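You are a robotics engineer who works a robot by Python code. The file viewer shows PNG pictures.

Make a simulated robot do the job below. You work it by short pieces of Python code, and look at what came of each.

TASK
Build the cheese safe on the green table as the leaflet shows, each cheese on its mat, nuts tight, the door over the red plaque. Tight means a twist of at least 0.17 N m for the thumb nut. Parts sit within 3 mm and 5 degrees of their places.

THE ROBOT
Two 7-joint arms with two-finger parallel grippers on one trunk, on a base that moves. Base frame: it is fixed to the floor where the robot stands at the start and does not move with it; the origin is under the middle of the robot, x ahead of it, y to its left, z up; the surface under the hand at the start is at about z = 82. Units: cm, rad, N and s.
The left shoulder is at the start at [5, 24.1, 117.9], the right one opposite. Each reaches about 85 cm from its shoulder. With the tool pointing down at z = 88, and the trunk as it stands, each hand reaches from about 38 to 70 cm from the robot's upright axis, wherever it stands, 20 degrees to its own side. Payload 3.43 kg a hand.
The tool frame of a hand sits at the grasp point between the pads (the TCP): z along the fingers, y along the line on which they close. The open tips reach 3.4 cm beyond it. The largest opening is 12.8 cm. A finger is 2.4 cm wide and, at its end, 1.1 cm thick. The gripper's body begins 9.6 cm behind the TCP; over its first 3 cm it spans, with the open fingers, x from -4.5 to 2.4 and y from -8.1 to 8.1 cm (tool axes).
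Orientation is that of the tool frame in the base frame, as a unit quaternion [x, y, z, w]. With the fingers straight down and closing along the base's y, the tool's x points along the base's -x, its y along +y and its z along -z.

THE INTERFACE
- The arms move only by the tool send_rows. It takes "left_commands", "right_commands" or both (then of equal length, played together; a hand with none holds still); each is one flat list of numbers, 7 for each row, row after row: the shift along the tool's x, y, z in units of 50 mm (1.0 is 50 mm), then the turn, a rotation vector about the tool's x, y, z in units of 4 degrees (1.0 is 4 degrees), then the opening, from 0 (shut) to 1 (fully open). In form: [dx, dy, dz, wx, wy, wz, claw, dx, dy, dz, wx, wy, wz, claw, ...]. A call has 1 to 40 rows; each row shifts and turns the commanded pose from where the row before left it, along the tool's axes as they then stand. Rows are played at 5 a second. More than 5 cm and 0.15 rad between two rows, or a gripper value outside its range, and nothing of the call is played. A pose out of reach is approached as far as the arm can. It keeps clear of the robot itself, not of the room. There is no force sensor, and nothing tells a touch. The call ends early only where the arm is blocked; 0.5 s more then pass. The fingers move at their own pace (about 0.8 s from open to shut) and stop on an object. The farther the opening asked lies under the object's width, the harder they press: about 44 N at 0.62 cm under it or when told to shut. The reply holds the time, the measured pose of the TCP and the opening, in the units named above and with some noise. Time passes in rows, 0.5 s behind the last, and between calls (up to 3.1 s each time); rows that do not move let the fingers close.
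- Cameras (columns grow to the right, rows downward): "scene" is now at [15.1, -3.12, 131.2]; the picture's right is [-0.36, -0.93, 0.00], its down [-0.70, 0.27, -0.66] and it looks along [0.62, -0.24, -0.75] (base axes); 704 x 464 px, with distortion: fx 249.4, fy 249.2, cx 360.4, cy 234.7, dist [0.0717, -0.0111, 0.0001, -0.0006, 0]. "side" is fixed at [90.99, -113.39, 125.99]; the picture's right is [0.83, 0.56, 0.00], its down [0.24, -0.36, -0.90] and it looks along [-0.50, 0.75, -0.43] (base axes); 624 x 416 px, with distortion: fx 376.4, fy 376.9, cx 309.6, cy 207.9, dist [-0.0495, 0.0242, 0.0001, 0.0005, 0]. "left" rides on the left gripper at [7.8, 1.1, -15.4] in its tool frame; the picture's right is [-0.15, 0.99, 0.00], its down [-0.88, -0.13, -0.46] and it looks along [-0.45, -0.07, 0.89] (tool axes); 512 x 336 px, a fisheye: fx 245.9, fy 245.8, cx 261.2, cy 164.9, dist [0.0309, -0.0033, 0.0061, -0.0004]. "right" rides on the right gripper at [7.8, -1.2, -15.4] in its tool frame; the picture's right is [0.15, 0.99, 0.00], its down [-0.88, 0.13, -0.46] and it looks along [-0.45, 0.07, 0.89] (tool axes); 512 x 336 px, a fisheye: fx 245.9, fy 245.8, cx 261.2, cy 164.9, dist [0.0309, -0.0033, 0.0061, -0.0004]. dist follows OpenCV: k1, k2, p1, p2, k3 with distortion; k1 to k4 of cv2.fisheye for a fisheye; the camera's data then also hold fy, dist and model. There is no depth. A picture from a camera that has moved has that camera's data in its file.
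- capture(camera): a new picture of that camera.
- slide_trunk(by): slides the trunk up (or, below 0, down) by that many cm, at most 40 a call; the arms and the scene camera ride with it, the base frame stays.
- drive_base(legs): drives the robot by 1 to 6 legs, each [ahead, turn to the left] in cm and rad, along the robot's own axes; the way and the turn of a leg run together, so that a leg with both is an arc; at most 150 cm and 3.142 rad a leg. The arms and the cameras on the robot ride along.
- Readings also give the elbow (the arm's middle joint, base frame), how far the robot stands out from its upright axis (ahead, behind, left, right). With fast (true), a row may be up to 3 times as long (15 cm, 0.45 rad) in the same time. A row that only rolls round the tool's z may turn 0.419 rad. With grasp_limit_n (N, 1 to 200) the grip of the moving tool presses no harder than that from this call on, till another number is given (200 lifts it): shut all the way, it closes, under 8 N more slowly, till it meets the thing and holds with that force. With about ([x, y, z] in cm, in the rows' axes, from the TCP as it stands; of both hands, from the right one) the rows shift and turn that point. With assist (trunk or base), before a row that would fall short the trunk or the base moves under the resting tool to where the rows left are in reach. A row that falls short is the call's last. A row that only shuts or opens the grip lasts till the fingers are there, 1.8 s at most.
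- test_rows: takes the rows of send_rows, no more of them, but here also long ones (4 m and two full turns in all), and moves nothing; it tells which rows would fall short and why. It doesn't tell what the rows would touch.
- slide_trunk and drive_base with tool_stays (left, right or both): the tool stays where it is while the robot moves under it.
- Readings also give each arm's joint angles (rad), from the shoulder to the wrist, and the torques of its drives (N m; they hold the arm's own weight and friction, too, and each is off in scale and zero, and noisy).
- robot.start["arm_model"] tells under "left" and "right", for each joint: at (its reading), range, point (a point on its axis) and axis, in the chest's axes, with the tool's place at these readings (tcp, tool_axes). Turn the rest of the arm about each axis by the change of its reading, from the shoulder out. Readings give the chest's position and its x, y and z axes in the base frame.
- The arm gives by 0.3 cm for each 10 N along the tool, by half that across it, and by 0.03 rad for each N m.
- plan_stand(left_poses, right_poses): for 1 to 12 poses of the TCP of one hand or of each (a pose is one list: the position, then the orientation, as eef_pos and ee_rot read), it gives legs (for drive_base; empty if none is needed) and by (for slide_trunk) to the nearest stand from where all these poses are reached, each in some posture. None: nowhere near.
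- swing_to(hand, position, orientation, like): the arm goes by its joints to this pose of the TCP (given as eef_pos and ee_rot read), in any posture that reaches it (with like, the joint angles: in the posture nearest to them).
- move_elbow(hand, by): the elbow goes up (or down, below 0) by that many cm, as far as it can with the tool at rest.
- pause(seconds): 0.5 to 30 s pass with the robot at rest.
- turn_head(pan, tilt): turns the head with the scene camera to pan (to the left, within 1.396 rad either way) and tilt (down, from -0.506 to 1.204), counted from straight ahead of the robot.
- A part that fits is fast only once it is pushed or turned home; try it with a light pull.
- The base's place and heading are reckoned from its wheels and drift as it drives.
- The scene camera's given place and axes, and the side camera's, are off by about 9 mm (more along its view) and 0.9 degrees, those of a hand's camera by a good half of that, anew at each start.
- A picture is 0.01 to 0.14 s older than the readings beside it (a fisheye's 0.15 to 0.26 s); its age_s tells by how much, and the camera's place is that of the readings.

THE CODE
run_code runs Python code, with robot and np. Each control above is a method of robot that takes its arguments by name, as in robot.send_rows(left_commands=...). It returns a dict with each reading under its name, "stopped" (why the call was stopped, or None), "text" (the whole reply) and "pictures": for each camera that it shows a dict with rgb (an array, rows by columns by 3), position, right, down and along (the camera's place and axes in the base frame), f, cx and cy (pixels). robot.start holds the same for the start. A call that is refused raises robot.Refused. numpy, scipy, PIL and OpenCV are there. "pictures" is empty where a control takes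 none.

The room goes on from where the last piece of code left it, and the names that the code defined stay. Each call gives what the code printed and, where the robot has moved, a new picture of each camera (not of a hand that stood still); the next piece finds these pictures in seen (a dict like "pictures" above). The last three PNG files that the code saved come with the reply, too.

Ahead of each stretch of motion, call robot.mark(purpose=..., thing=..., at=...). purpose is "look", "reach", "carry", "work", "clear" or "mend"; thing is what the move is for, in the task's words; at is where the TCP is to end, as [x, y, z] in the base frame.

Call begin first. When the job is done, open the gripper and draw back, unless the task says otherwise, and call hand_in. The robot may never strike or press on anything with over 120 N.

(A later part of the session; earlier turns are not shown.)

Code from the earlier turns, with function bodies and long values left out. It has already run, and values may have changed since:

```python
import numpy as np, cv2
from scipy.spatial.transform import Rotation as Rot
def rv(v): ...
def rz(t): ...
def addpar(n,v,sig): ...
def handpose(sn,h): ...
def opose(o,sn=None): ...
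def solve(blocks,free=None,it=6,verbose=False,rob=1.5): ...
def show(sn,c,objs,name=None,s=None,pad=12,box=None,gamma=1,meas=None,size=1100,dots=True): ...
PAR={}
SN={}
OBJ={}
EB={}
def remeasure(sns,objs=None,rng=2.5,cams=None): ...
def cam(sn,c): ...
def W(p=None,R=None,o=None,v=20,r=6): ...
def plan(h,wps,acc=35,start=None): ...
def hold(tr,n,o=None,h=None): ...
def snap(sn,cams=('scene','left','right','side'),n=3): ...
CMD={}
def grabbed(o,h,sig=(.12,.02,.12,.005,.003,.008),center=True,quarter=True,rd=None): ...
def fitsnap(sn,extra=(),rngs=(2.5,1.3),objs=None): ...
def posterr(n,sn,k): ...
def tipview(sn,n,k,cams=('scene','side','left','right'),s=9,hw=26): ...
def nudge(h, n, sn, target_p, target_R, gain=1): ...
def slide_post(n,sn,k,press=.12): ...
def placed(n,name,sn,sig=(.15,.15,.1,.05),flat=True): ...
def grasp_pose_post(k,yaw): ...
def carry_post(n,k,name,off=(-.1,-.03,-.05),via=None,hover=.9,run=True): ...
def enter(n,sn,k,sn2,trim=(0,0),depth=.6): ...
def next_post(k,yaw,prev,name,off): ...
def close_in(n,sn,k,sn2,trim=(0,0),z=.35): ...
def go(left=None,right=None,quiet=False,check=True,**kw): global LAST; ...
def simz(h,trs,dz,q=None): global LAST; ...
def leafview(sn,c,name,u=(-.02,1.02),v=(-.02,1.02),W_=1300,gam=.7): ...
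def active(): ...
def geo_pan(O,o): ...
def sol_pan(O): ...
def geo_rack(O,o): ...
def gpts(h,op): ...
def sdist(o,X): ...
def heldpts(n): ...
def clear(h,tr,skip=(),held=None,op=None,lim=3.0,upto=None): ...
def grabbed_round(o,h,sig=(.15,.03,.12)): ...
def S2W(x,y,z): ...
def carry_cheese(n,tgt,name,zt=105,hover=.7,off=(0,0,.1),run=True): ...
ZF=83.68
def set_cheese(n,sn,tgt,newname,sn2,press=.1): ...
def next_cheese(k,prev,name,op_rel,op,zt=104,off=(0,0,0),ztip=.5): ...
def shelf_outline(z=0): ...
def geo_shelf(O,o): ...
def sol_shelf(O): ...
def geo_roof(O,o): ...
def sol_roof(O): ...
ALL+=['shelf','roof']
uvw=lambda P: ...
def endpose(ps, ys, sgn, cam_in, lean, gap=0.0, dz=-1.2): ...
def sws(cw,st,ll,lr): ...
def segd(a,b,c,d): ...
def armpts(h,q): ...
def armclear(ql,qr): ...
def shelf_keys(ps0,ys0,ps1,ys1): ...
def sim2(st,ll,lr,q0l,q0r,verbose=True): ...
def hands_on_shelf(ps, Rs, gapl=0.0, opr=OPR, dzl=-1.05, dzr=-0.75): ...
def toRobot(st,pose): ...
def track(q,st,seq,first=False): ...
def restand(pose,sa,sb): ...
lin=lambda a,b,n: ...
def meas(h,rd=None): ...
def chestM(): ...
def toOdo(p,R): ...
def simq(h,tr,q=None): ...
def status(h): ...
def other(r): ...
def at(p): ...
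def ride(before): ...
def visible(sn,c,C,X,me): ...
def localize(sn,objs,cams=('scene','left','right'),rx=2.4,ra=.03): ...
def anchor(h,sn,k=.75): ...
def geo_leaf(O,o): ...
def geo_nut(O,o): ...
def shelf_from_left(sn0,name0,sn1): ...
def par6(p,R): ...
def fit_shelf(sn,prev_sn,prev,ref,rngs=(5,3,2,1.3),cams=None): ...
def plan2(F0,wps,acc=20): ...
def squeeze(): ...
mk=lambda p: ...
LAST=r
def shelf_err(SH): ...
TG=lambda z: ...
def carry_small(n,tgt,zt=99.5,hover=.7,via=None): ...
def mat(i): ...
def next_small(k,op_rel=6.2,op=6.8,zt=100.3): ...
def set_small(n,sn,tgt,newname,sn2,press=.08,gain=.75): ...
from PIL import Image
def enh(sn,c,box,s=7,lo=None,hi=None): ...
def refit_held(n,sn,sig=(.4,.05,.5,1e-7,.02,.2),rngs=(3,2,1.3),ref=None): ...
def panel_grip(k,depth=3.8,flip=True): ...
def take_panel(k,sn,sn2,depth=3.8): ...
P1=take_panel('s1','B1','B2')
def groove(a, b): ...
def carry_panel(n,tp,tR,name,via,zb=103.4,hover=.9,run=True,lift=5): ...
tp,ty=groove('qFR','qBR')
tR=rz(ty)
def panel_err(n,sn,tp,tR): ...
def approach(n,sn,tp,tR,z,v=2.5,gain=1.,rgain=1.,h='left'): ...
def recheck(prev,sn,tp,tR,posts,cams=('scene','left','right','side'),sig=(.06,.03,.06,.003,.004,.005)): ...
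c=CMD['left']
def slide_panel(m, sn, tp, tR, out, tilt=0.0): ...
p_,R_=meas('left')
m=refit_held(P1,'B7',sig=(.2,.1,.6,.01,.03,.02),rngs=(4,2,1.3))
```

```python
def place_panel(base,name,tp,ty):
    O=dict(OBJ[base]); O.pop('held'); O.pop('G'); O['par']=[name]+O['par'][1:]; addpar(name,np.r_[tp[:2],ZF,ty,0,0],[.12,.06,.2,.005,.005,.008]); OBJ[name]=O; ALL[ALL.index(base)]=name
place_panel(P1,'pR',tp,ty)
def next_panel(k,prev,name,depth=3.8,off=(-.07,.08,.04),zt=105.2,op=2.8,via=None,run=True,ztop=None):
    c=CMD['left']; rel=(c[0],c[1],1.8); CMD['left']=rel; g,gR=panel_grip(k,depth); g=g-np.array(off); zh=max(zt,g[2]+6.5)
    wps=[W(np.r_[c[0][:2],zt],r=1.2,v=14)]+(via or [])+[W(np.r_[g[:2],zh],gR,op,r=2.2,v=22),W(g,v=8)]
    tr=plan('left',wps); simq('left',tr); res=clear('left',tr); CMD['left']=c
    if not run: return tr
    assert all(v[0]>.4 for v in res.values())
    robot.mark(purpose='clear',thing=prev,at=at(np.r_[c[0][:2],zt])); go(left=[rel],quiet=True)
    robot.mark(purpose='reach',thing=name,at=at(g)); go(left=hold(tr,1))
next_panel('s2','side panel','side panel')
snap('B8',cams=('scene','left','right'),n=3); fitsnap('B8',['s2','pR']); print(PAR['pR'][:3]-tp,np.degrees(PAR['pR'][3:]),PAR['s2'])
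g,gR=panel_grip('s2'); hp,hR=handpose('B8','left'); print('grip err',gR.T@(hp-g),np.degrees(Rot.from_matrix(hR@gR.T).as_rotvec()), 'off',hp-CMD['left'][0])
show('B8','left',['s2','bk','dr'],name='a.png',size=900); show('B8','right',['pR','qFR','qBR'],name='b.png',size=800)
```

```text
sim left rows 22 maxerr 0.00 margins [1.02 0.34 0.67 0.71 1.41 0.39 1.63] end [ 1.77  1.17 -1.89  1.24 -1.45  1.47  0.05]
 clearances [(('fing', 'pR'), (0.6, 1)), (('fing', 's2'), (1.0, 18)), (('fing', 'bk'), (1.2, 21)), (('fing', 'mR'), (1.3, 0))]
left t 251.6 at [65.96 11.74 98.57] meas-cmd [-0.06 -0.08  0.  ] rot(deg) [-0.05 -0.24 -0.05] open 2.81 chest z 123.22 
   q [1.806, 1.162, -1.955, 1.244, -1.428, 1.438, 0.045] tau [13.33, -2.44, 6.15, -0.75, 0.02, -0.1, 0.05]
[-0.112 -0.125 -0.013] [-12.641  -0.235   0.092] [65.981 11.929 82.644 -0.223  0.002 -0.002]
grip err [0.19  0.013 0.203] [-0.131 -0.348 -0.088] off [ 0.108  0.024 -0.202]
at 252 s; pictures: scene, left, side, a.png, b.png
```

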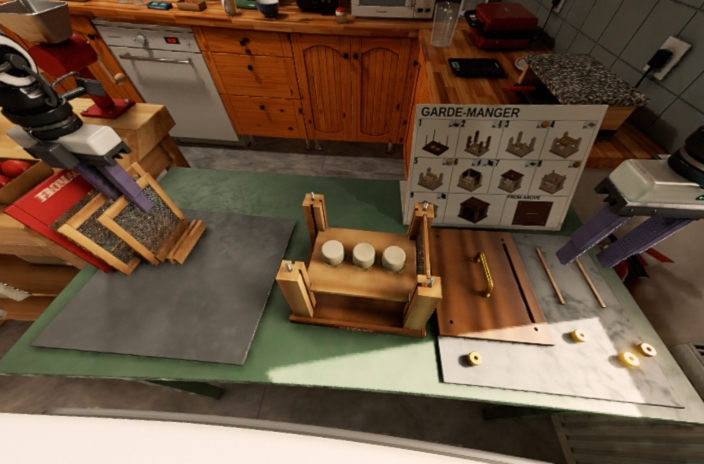

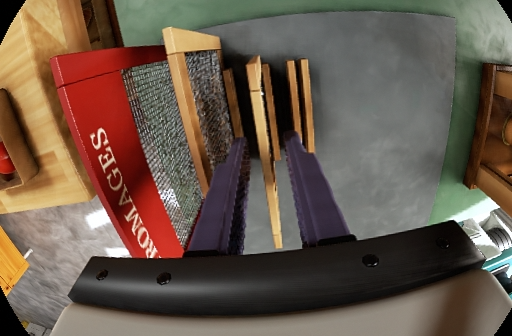

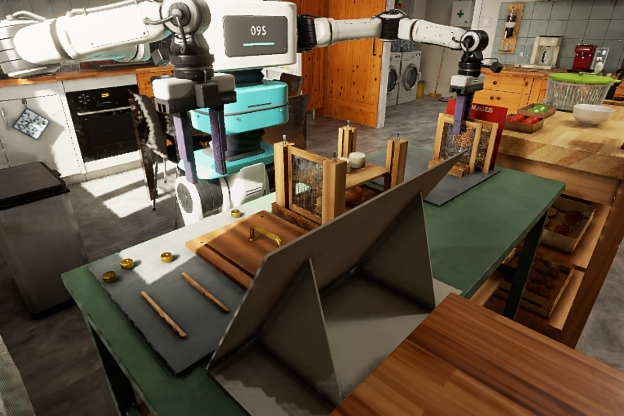

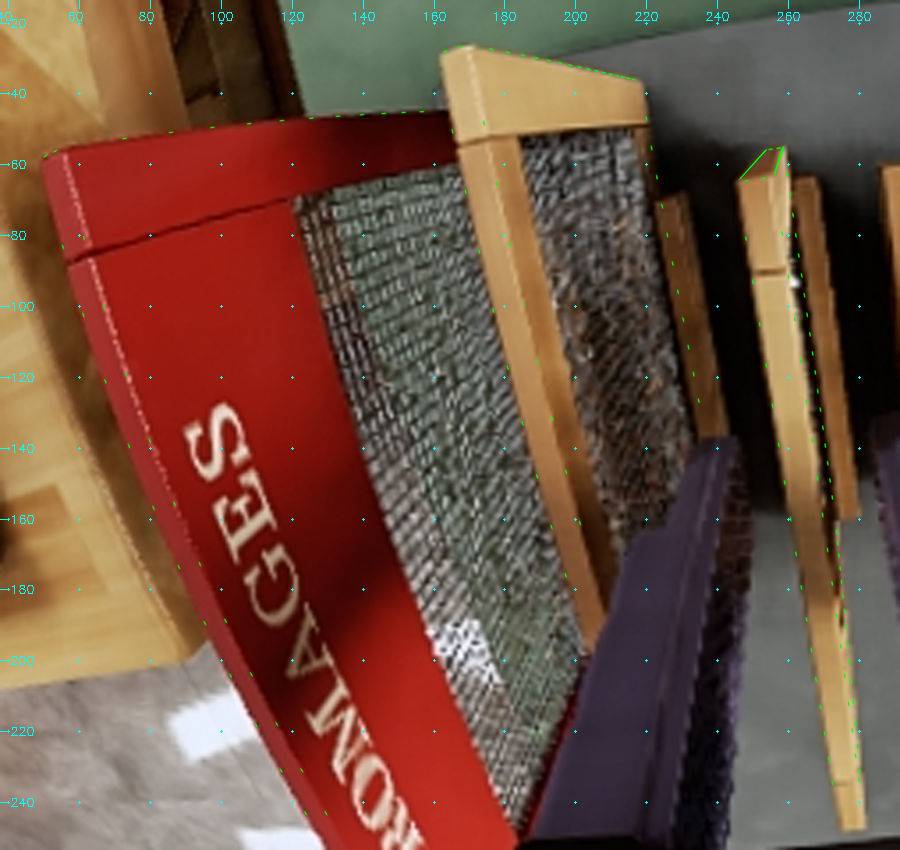

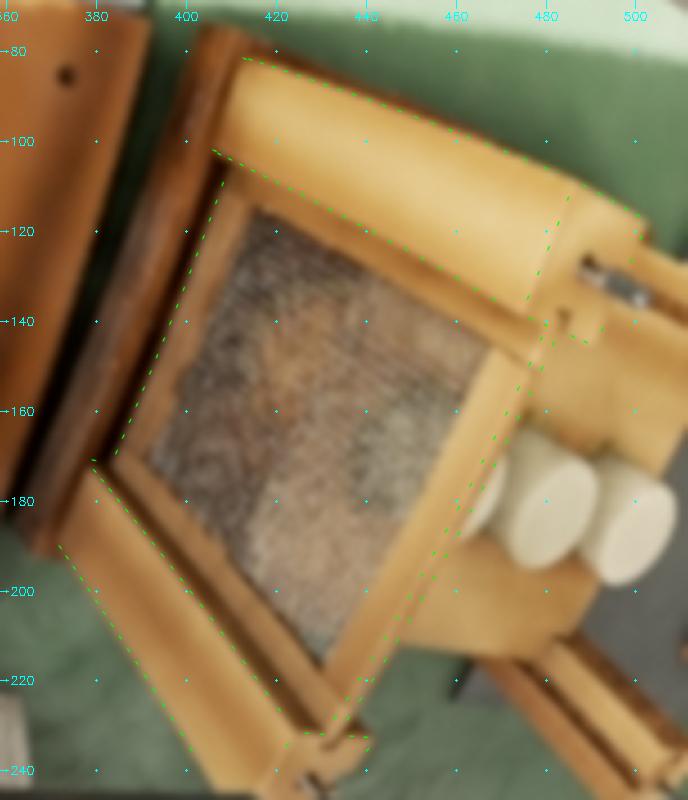

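```python
def close_panel(k,sn,sn2):
    go(left=hold([],2,o=0,h='left')); assert .3<LAST['left_opening']<.7
    n=grabbed(k,'left',sig=(.15,.03,.15,.006,.006,.01)); snap(sn2,cams=('scene','left','side'),n=2); fitsnap(sn2,[n]); print(n,PAR[n][:3],np.degrees(PAR[n][3:]),PAR['h_left@'+sn2][:3]); return n
P2=close_panel('s2','B8','B9')
tp,ty=groove('qFL','qBL'); tR=rz(ty)
tr=carry_panel(P2,tp,tR,'side panel',[(S2W(2,21,0),True,5)],zb=103.0,run=False)
```

```text
left t 252.6 at [65.95 11.71 98.56] meas-cmd [-0.07 -0.1  -0.01] rot(deg) [-0.06 -0.23 -0.04] open 0.5 chest z 123.22 
   q [1.806, 1.162, -1.955, 1.246, -1.428, 1.438, 0.047] tau [14.09, -3.42, 6.01, -0.84, 0.11, 0.04, -0.01]
in hand before squeeze [  0.086  -0.217 -15.913] -179.97709518453433 [-0.003 -0.002]
s2h [  0.267   0.05  -15.665] [-179.814    0.079   -0.362] [ 0.147  0.111 -0.201]
 sim left rows 16 maxerr 0.00 margins [0.83 1.01 0.62 0.78 1.42 0.23 1.9 ] end [ 2.11  0.62 -1.72  1.74 -1.12  1.66  1.1 ]
 clearances [(('held', 'rods'), (0.9, 14)), (('held', 'qFL'), (0.9, 15)), (('held', 'qBL'), (0.9, 15)), (('fing', 'bk'), (2.3, 0))]
at 253 s; pictures: scene, left, side
```

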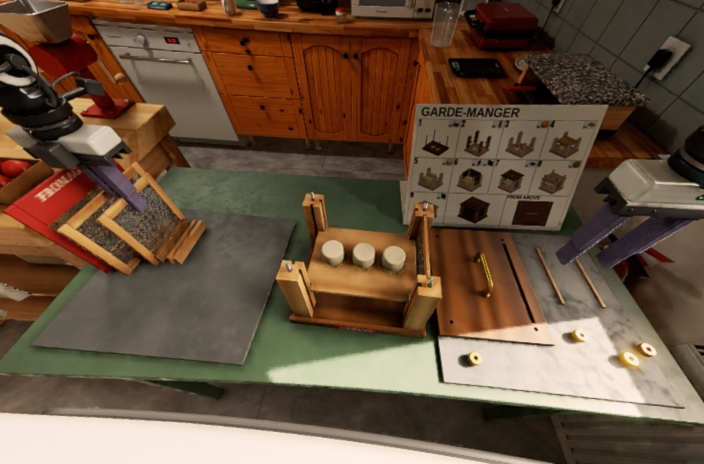

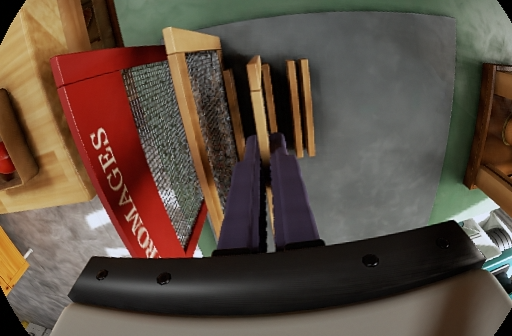

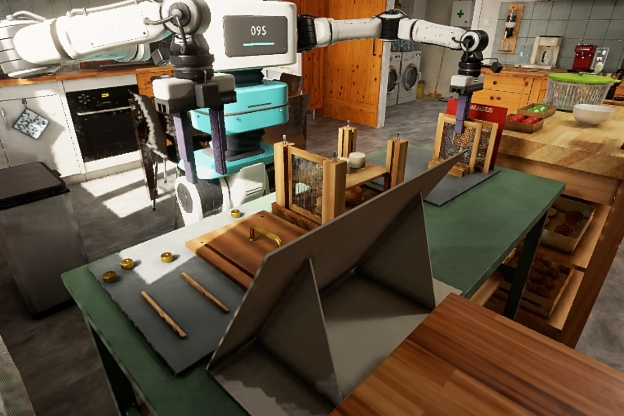

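```python
PAR[P2][2]-=.12
tr=carry_panel(P2,tp,tR,'side panel',[(S2W(2,21,0),True,5)],zb=103.0)
snap('C1',n=3); m=refit_held(P2,'C1',sig=(.1,.04,.12,.005,.006,.008)); panel_err(m,'C1',tp,tR)
show('C1','left',[m,'qFL','qBL'],name='a.png',box=(230,25,290,110),size=800); show('C1','scene',[m,'qFL','qBL'],name='b.png',size=1000); show('C1','side',[m,'qFL','qBL'],name='c.png',size=900)
```

```text
sim left rows 16 maxerr 0.00 margins [0.83 1.01 0.62 0.78 1.42 0.23 1.9 ] end [ 2.11  0.61 -1.72  1.73 -1.11  1.67  1.1 ]
 clearances [(('held', 'rods'), (0.9, 14)), (('held', 'qFL'), (0.9, 15)), (('held', 'qBL'), (0.9, 15)), (('fing', 'bk'), (2.3, 0))]
left t 256.3 at [ 52.09 -23.94 116.94] meas-cmd [-0.04 -0.18  0.1 ] rot(deg) [-0.29 -0.05 -0.01] open 0.5 chest z 122.9 
   q [2.152, 0.607, -1.758, 1.731, -1.086, 1.642, 1.087] tau [14.99, -1.37, 5.95, -2.29, 0.07, -0.21, -0.02]
s2h_C1 [  0.231   0.038 -16.102] [-180.218   -0.017   -0.291] hand corr [0.1   0.058 0.027]
bottom centre err (along, across) [ 0.204 -0.135] z 100.85 rot [-0.12 -0.26 -0.4 ]
at 256 s; pictures: scene, left, side, a.png, b.png, c.png
```

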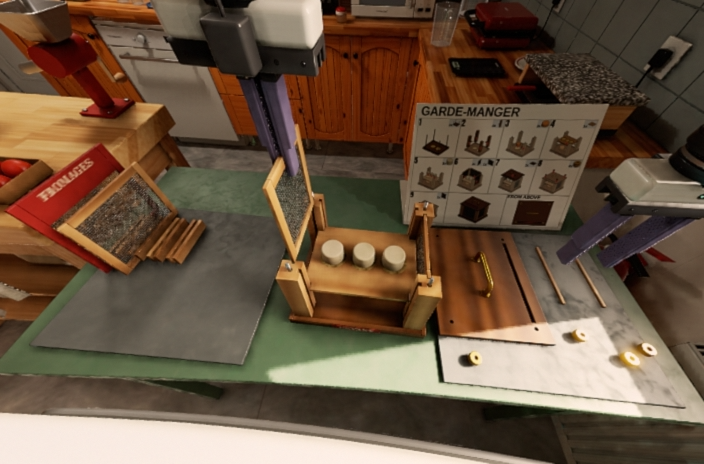

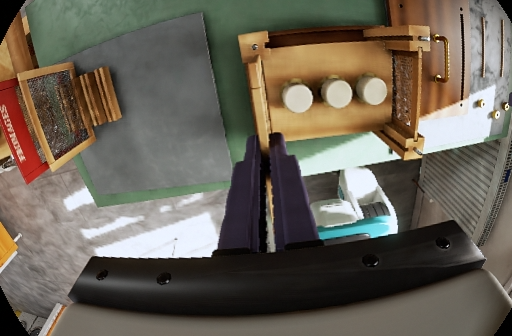

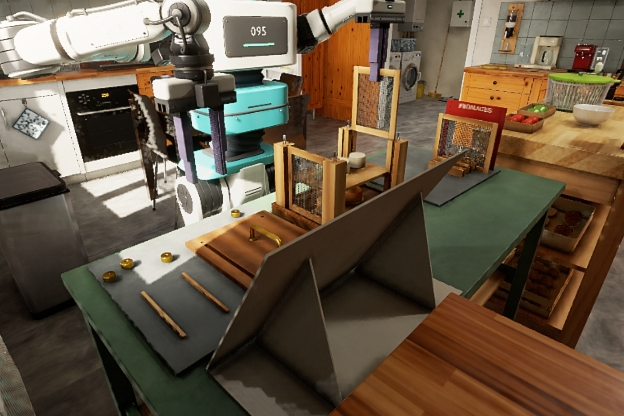

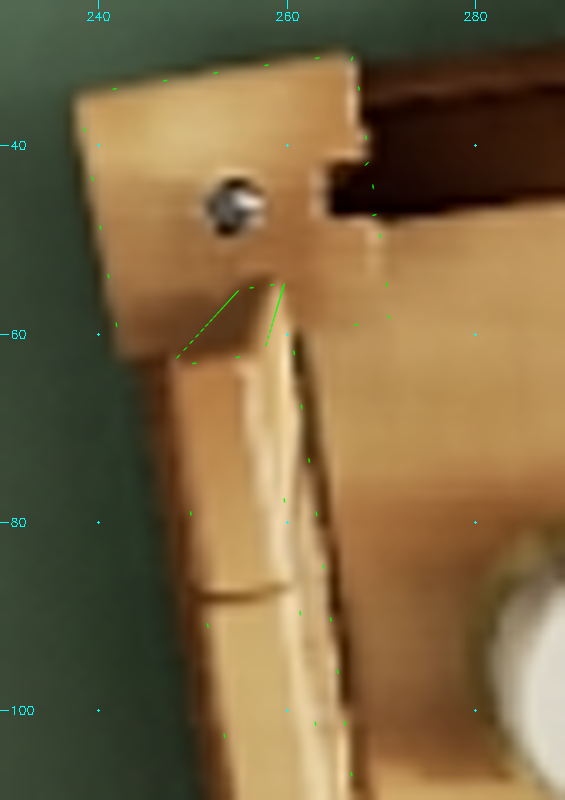

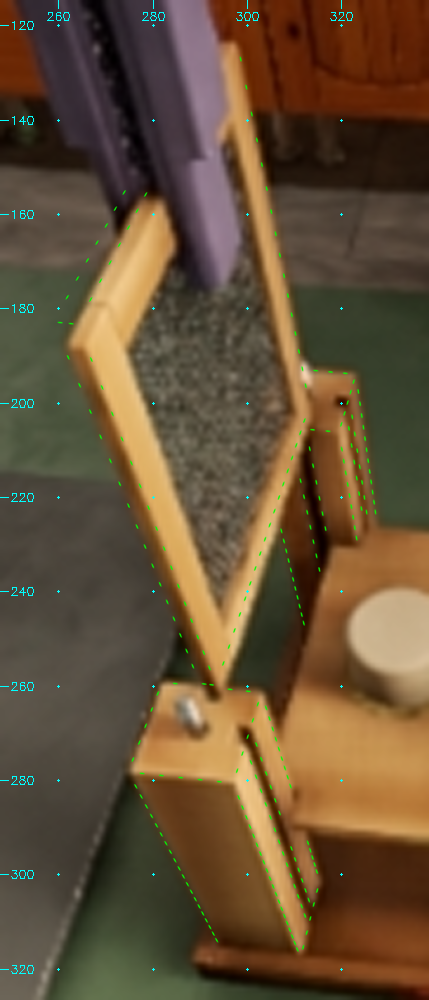

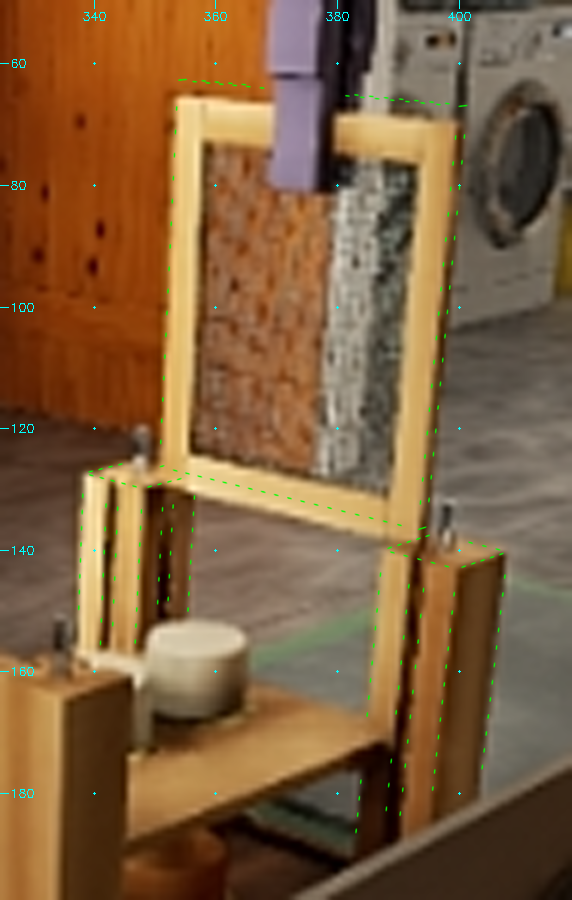

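```python
def refit2(base,sn,d=(0,0,0),sig=(.2,.04,.5,.006,.008,.03),rngs=(5,3,2,1.3)):
    m=base+'_'+sn
    if m in SN[sn]['objs']: SN[sn]['objs']=[base if o==m else o for o in SN[sn]['objs']]
    for k in list(EB):
        if k[0]==sn and k[2]==m: EB.pop(k)
    PAR[base][:3]+=d
    return refit_held(base,sn,sig=sig,rngs=rngs)
m=refit2(P2,'C1',d=(0,0,-.9)); panel_err(m,'C1',tp,tR)
show('C1','left',[m,'qFL','qBL'],name='a.png',box=(230,25,290,110),size=800); show('C1','scene',[m,'qFL','qBL'],name='b.png',size=1000); show('C1','side',[m,'qFL','qBL'],name='c.png',size=900)
```

```text
s2h_C1 [  0.19    0.04  -16.784] [-180.141    0.087   -0.015] hand corr [0.094 0.041 0.025]
bottom centre err (along, across) [ 0.25  -0.151] z 100.17 rot [-0.2  -0.54 -0.33]
at 256 s; pictures: a.png, b.png, c.png
```

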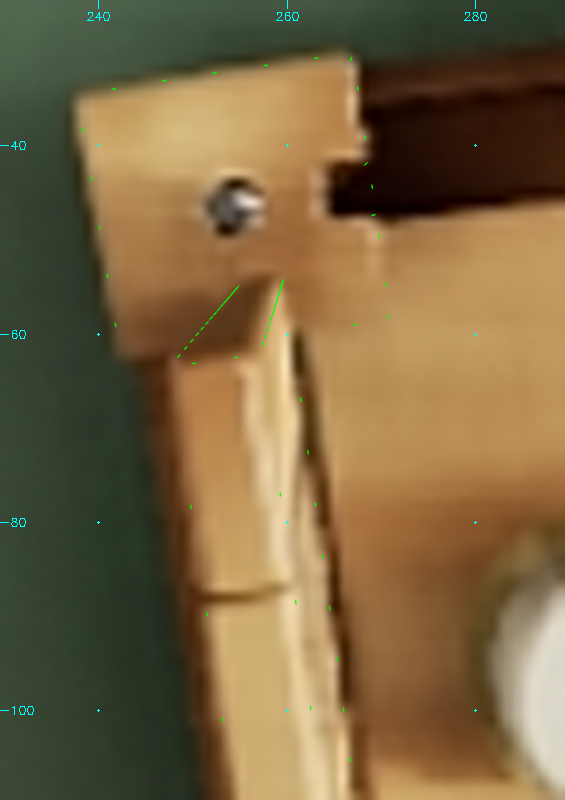

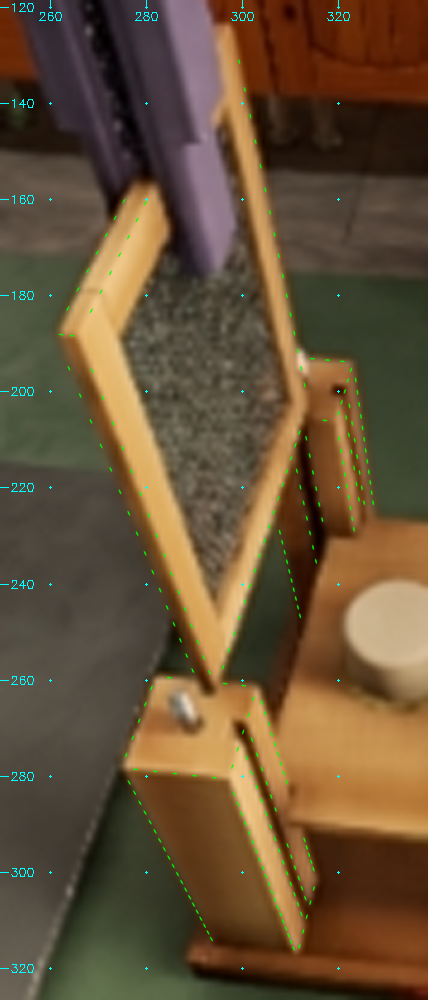

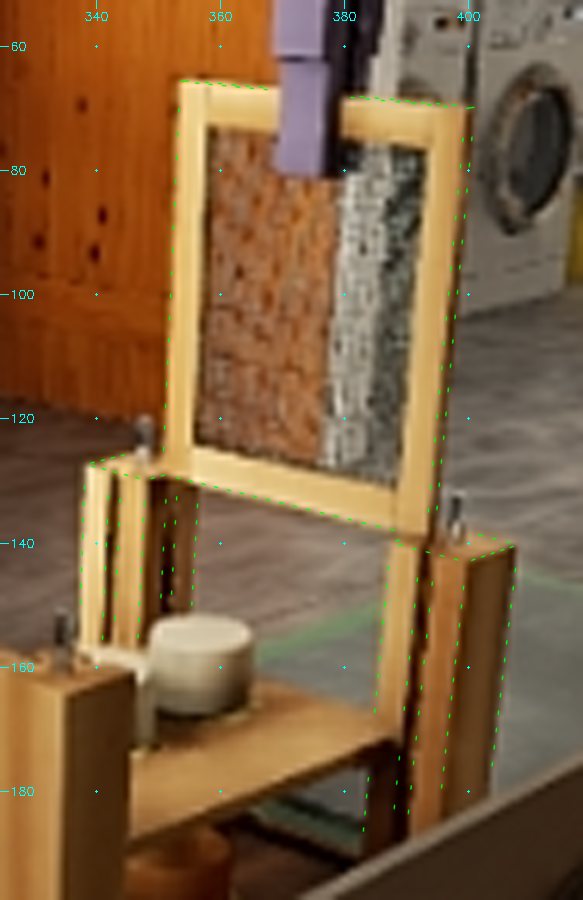

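```python
hp,hR=approach(m,'C1',tp,tR,100.5,gain=.8,rgain=.8); c=CMD['left']
go(left=hold(plan('left',[W(np.r_[c[0][:2],hp[2]],v=2,r=.15),W(hp,hR,v=1.5)],acc=10),2))
m=recheck(m,'C2',tp,tR,None,sig=(.1,.03,.25,.003,.004,.01))
show('C2','left',[m,'qFL','qBL'],name='a.png',box=(235,25,280,75),size=700); show('C2','scene',[m,'qFL','qBL'],name='b.png',box=(272,235,315,285),size=700); show('C2','side',[m,'qFL','qBL'],name='c.png',size=800)
```

```text
left t 257.6 at [ 52.14 -23.64 117.12] meas-cmd [ 0.06  0.03 -0.05] rot(deg) [-0.24 -0.05  0.13] open 0.5 chest z 122.9 
   q [2.155, 0.609, -1.758, 1.728, -1.08, 1.653, 1.091] tau [15.34, -1.13, 5.85, -2.07, 0.09, -0.06, -0.07]
s2h_C2 [  0.197   0.042 -16.781] [-180.276    0.163    0.007] hand corr [ 0.035 -0.095  0.003]
bottom centre err (along, across) [0.003 0.09 ] z 100.36 rot [ 0.05 -0.04  0.03]
at 258 s; pictures: scene, side, a.png, b.png, c.png
```

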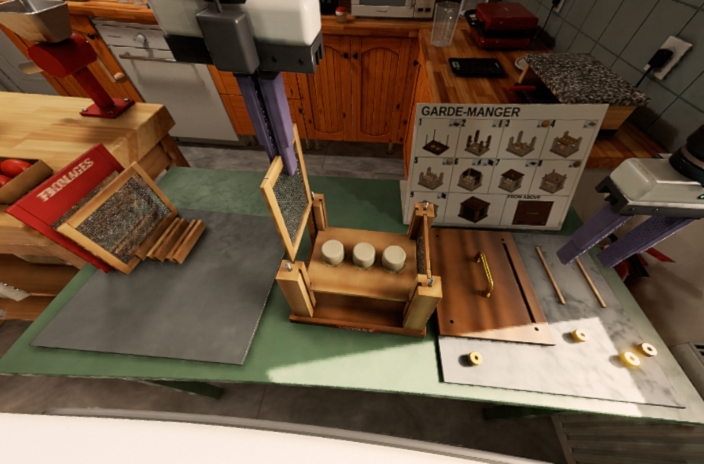

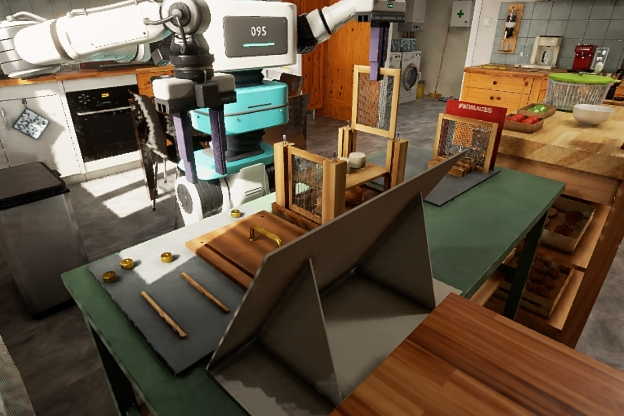

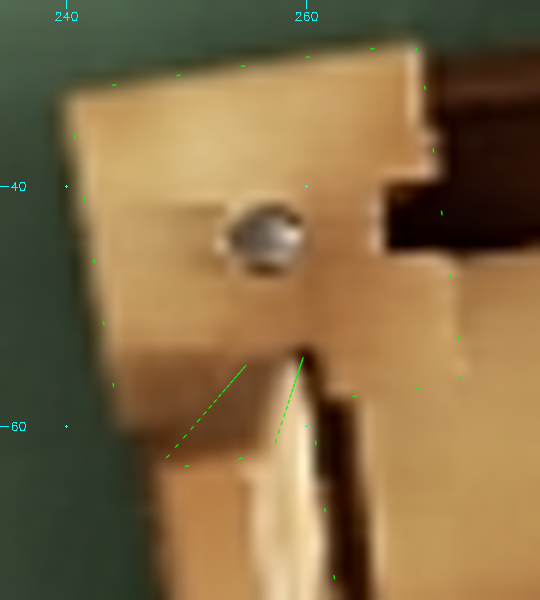

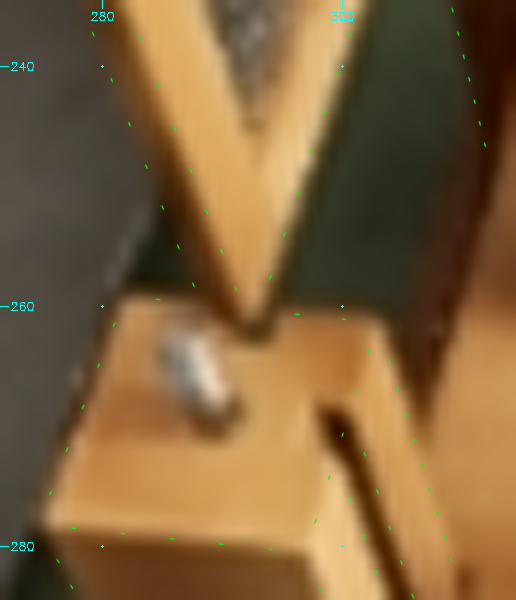

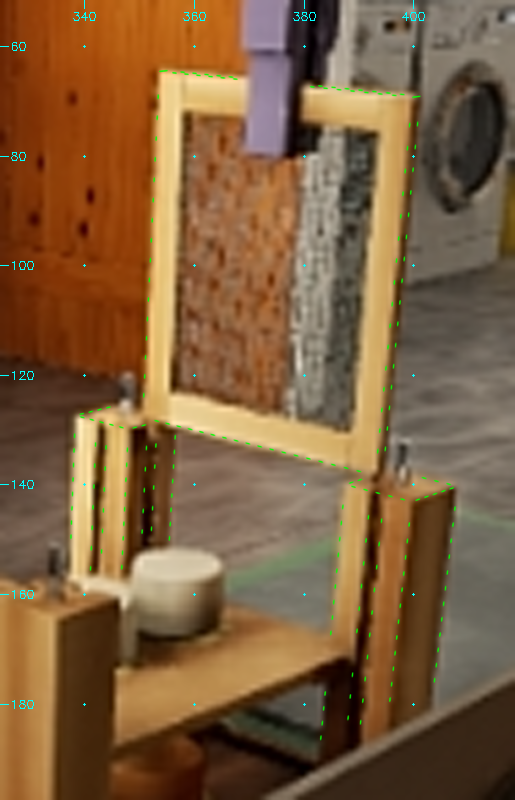

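```python
c=CMD['left']; d=-tR[:,1]*.065
go(left=hold(plan('left',[W(c[0]+d+[0,0,-.05],v=.5,r=.02),W(c[0]+d+[0,0,-.9],v=1.5)],acc=10),1))
m=recheck(m,'C3',tp,tR,None,sig=(.1,.03,.25,.003,.004,.01))
show('C3','left',[m,'qFL','qBL'],name='a.png',box=(235,25,280,75),size=700); show('C3','scene',[m,'qFL','qBL'],name='b.png',box=(272,235,315,285),size=700)
```

```text
left t 258.8 at [ 52.11 -23.7  116.16] meas-cmd [ 0.05  0.03 -0.11] rot(deg) [-0.25 -0.14  0.14] open 0.5 chest z 122.9 
   q [2.142, 0.614, -1.765, 1.747, -1.094, 1.634, 1.1] tau [14.55, -1.03, 5.72, -1.97, 0.03, -0.05, -0.03]
s2h_C3 [  0.188   0.046 -16.914] [-180.161    0.148    0.021] hand corr [ 0.008 -0.059  0.151]
bottom centre err (along, across) [ 0.022 -0.001] z 99.45 rot [-0.06 -0.29 -0.04]
at 259 s; pictures: scene, left, side, a.png, b.png
```

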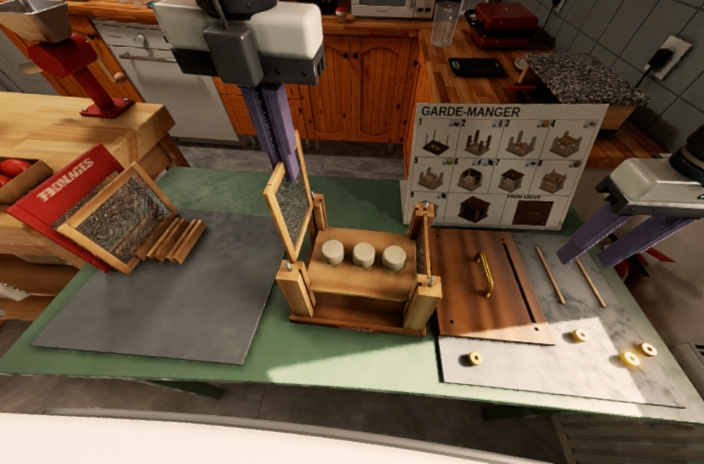

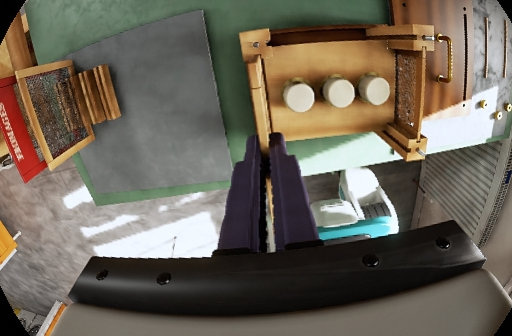

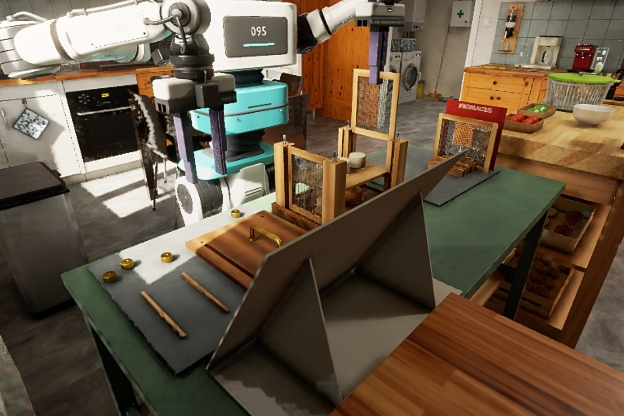

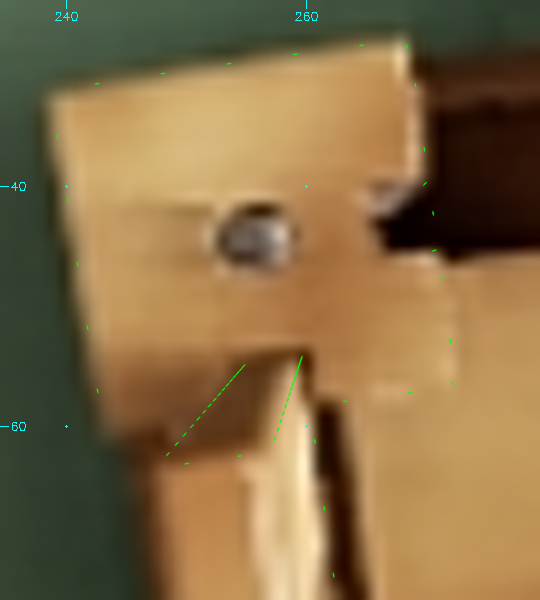

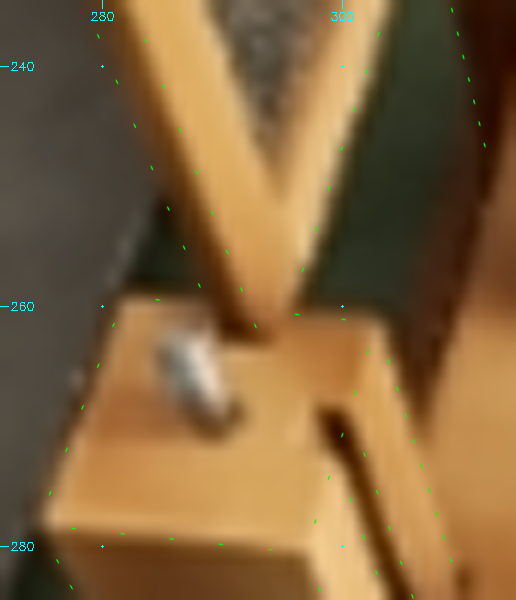

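```python
def slide_panel(m,sn,tp,tR,out,tilt=0.,careful=False,zend=ZF):
    t1=tp+tR[:,1]*out*.02; R1=tR@rv([out*np.radians(tilt),0,0])
    a=approach(m,sn,t1,R1,93.2); b=approach(m,sn,t1,R1,91.7); e=approach(m,sn,t1,tR,zend+1.0); f=approach(m,sn,t1,tR,zend)
    d0=meas('left')[0][2]-CMD['left'][0][2]; drop=CMD['left'][0][2]-f[0][2]; print('drop',drop); assert abs(drop-(opose(m,sn)[0][2]-zend))<.1
    if careful:
        go(left=plan('left',[W(*a,v=7,r=.3),W(*b,v=2.5)],acc=15))
        d=meas('left')[0][2]-CMD['left'][0][2]-d0; print('lag',d); assert d<.3
    go(left=hold(plan('left',[W(*e,v=7,r=.2),W(*f,v=2)],acc=15),1))
    print('lag',meas('left')[0][2]-CMD['left'][0][2]-d0)
slide_panel(m,'C3',tp,tR,1,zend=ZF-.03)
m=recheck(m,'C4',tp,tR,None,sig=(.1,.03,.25,.003,.004,.01))
show('C4','left',[m,'qFL','qBL'],name='a.png',size=800); show('C4','side',[m,'qFL','qBL'],name='b.png',size=800)
```

```text
drop 15.797189153792417
left t 262.2 at [ 52.15 -23.71 100.48] meas-cmd [0.02 0.03 0.01] rot(deg) [-0.35 -0.2   0.07] open 0.5 chest z 123.28 
   q [1.883, 0.634, -1.925, 1.892, -1.379, 1.34, 1.187] tau [13.68, -1.67, 5.72, -1.04, 0.11, 0.14, -0.08]
lag 0.1134748895777733
s2h_C4 [  0.188   0.047 -16.604] [-180.226    0.102   -0.022] hand corr [-0.    -0.088 -0.052]
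bottom centre err (along, across) [ 0.041 -0.033] z 83.85 rot [-0.07 -0.17 -0.04]
at 262 s; pictures: scene, left, side, a.png, b.png
```

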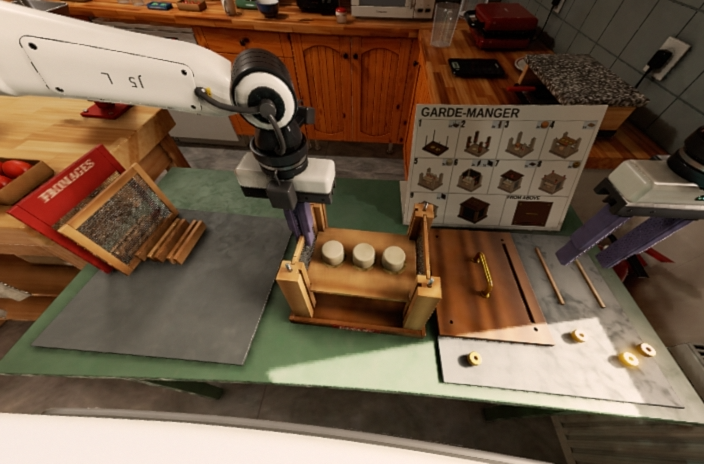

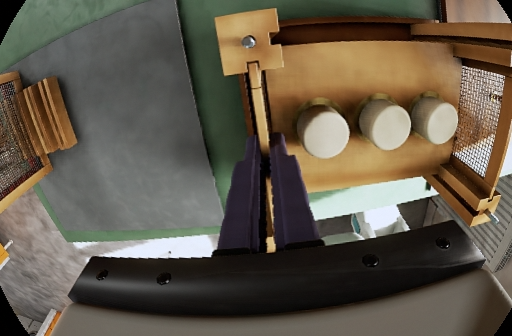

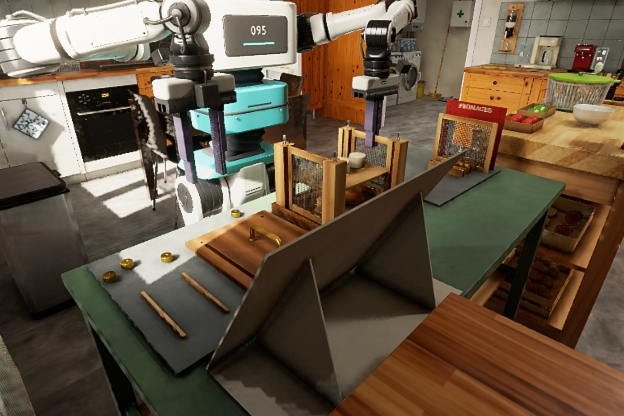

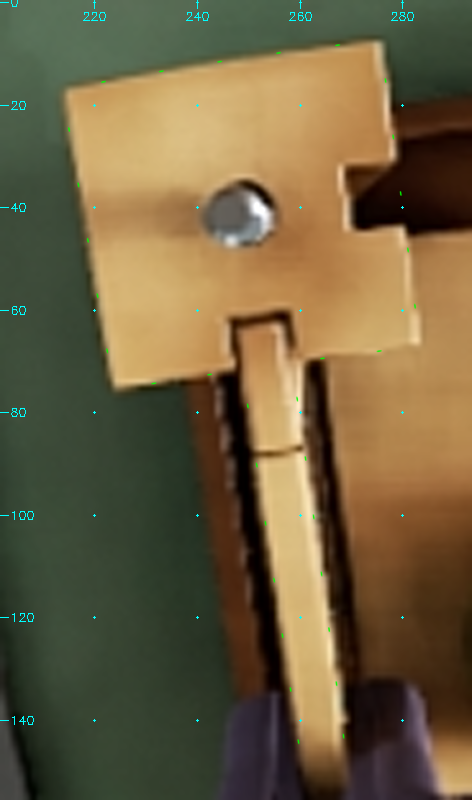

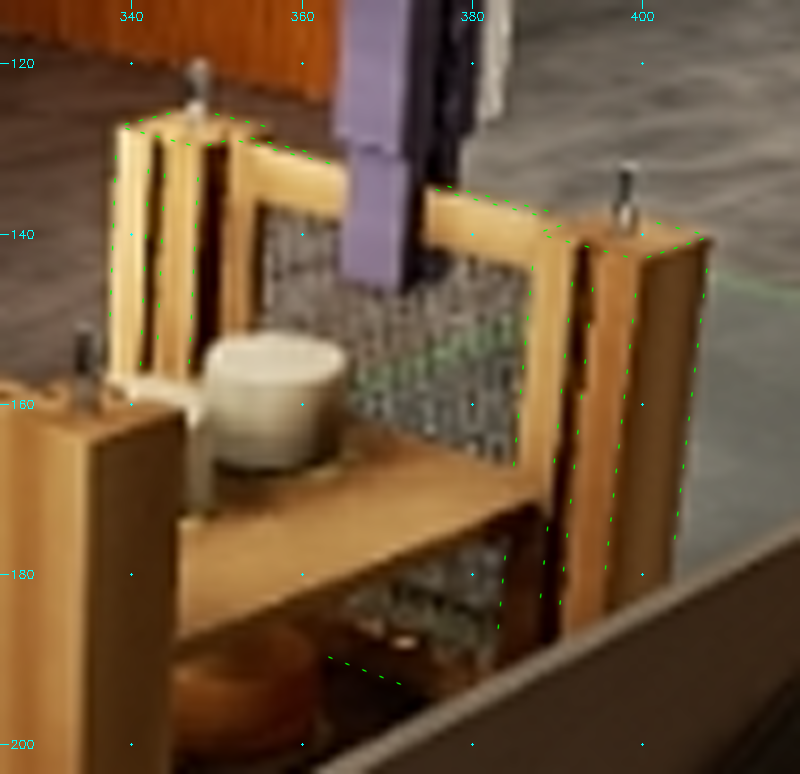

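```python
place_panel(P2,'pL',tp,ty)
next_panel('bk','side panel','back panel',depth=4.6,off=(.08,.02,-.12))
snap('C5',cams=('scene','left','side'),n=3); fitsnap('C5',['bk','pL']); print(PAR['pL'][:3]-tp,np.degrees(PAR['pL'][3:]),PAR['bk'])
g,gR=panel_grip('bk',4.6); hp,hR=handpose('C5','left'); print('grip err',gR.T@(hp-g),np.degrees(Rot.from_matrix(hR@gR.T).as_rotvec()), 'off',hp-CMD['left'][0])
show('C5','left',['bk','dr'],name='a.png',size=900); show('C5','side',['pL','qFL','qBL'],name='b.png',size=800)
```

```text
sim left rows 18 maxerr 0.00 margins [1.   1.03 0.65 0.63 1.42 0.4  1.82] end [ 1.73  1.16 -1.89  1.08 -1.43  1.45 -0.1 ]
 clearances [(('fing', 'pL'), (0.6, 1)), (('fing', 'bk'), (1.1, 17)), (('fing', 'dr'), (1.6, 14)), (('fing', 'mL'), (2.2, 0))]
left t 267.4 at [66.9  16.09 97.73] meas-cmd [ 0.07 -0.06 -0.17] rot(deg) [-0.29 -0.09 -0.01] open 2.79 chest z 122.94 
   q [1.792, 1.148, -1.988, 1.075, -1.382, 1.424, -0.113] tau [14.16, -2.75, 5.11, -0.63, 0.02, -0.11, 0.03]
[0.041 0.045 0.047] [-12.702   0.064  -0.068] [66.961 16.205 82.616 -0.22   0.002 -0.003]
grip err [-0.109 -0.012  0.088] [-0.544 -0.063  0.102] off [-0.027  0.054 -0.206]
at 267 s; pictures: scene, left, side, a.png, b.png
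```

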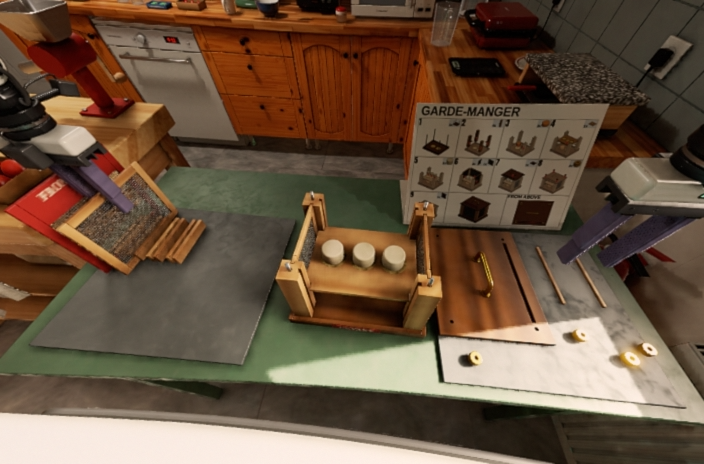

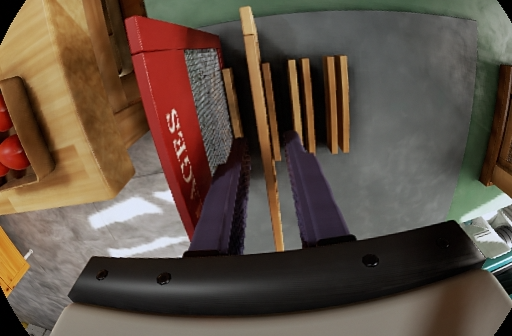

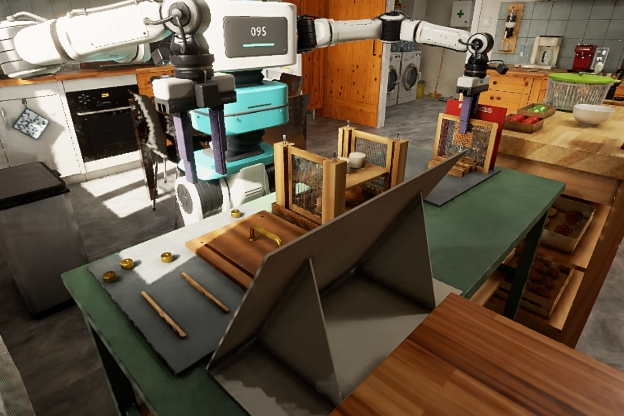

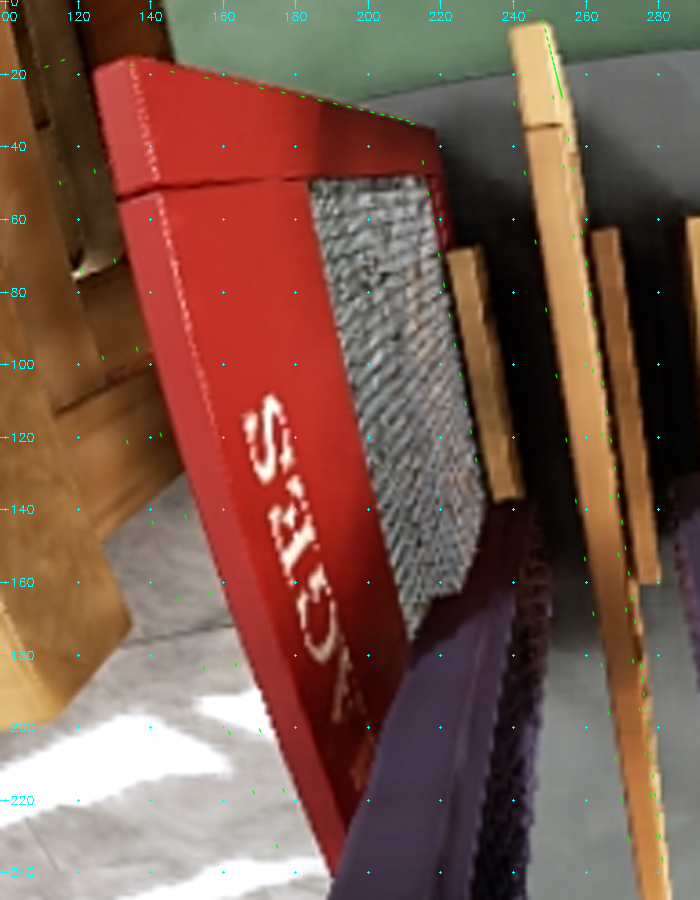

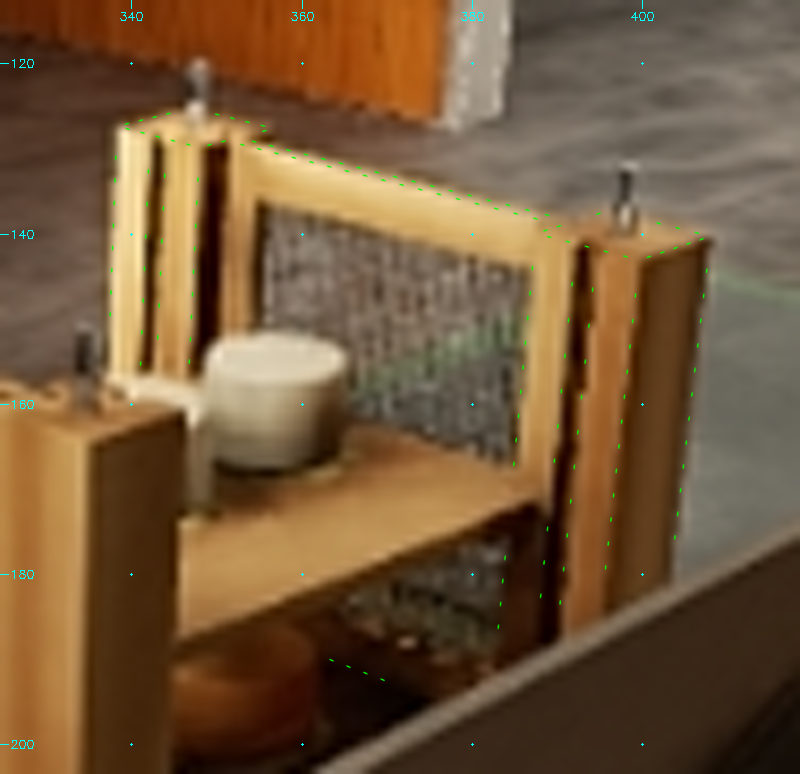

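```python
def crop(sn,c,box,s=5,gamma=1):
    im=cam(sn,c)['rgb'].astype(np.float32)[box[1]:box[3],box[0]:box[2]]; return np.clip(255*(cv2.resize(im,None,fx=s,fy=s,interpolation=cv2.INTER_CUBIC).clip(0,255)/255)**gamma,0,255).astype(np.uint8)
Image.fromarray(np.vstack([np.hstack([crop(s_,'scene',(0,130,150,280),3) for s_ in r_]) for r_ in(('B6','B8','B9'),('C1','C4','C5'))])).save('a.png')
Image.fromarray(np.vstack([np.hstack([crop(s_,'side',(425,80,515,180),5) for s_ in r_]) for r_ in(('B6','B7','B9'),('C1','C4','C5'))])).save('b.png')
addpar('dr2',PAR['dr']+[0,0,0,0,.04,0],[.3,.3,.05,.02,.05,.02]); OBJ['dr2']=dict(OBJ['dr'],par=['dr2']+OBJ['dr']['par'][1:]); SN['C5']['objs']=['dr2' if o=='dr' else o for o in SN['C5']['objs']]
for k in list(EB):
    if k[0]=='C5' and k[2]=='dr': EB.pop(k)
for rg in(7,4,2,1.3):
    remeasure(['C5'],['dr2'],rng=rg); solve([b for b in EB.values() if b['sn']=='C5'],free=lambda k:k=='dr2',it=5)
print(PAR['dr2'][:3],np.degrees(PAR['dr2'][3:]))
show('C5','left',['bk','dr2'],name='c.png',size=900)
```

```text
[67.975 20.756 82.856] [-13.24    1.287  -0.975]
at 267 s; pictures: a.png, b.png, c.png
```

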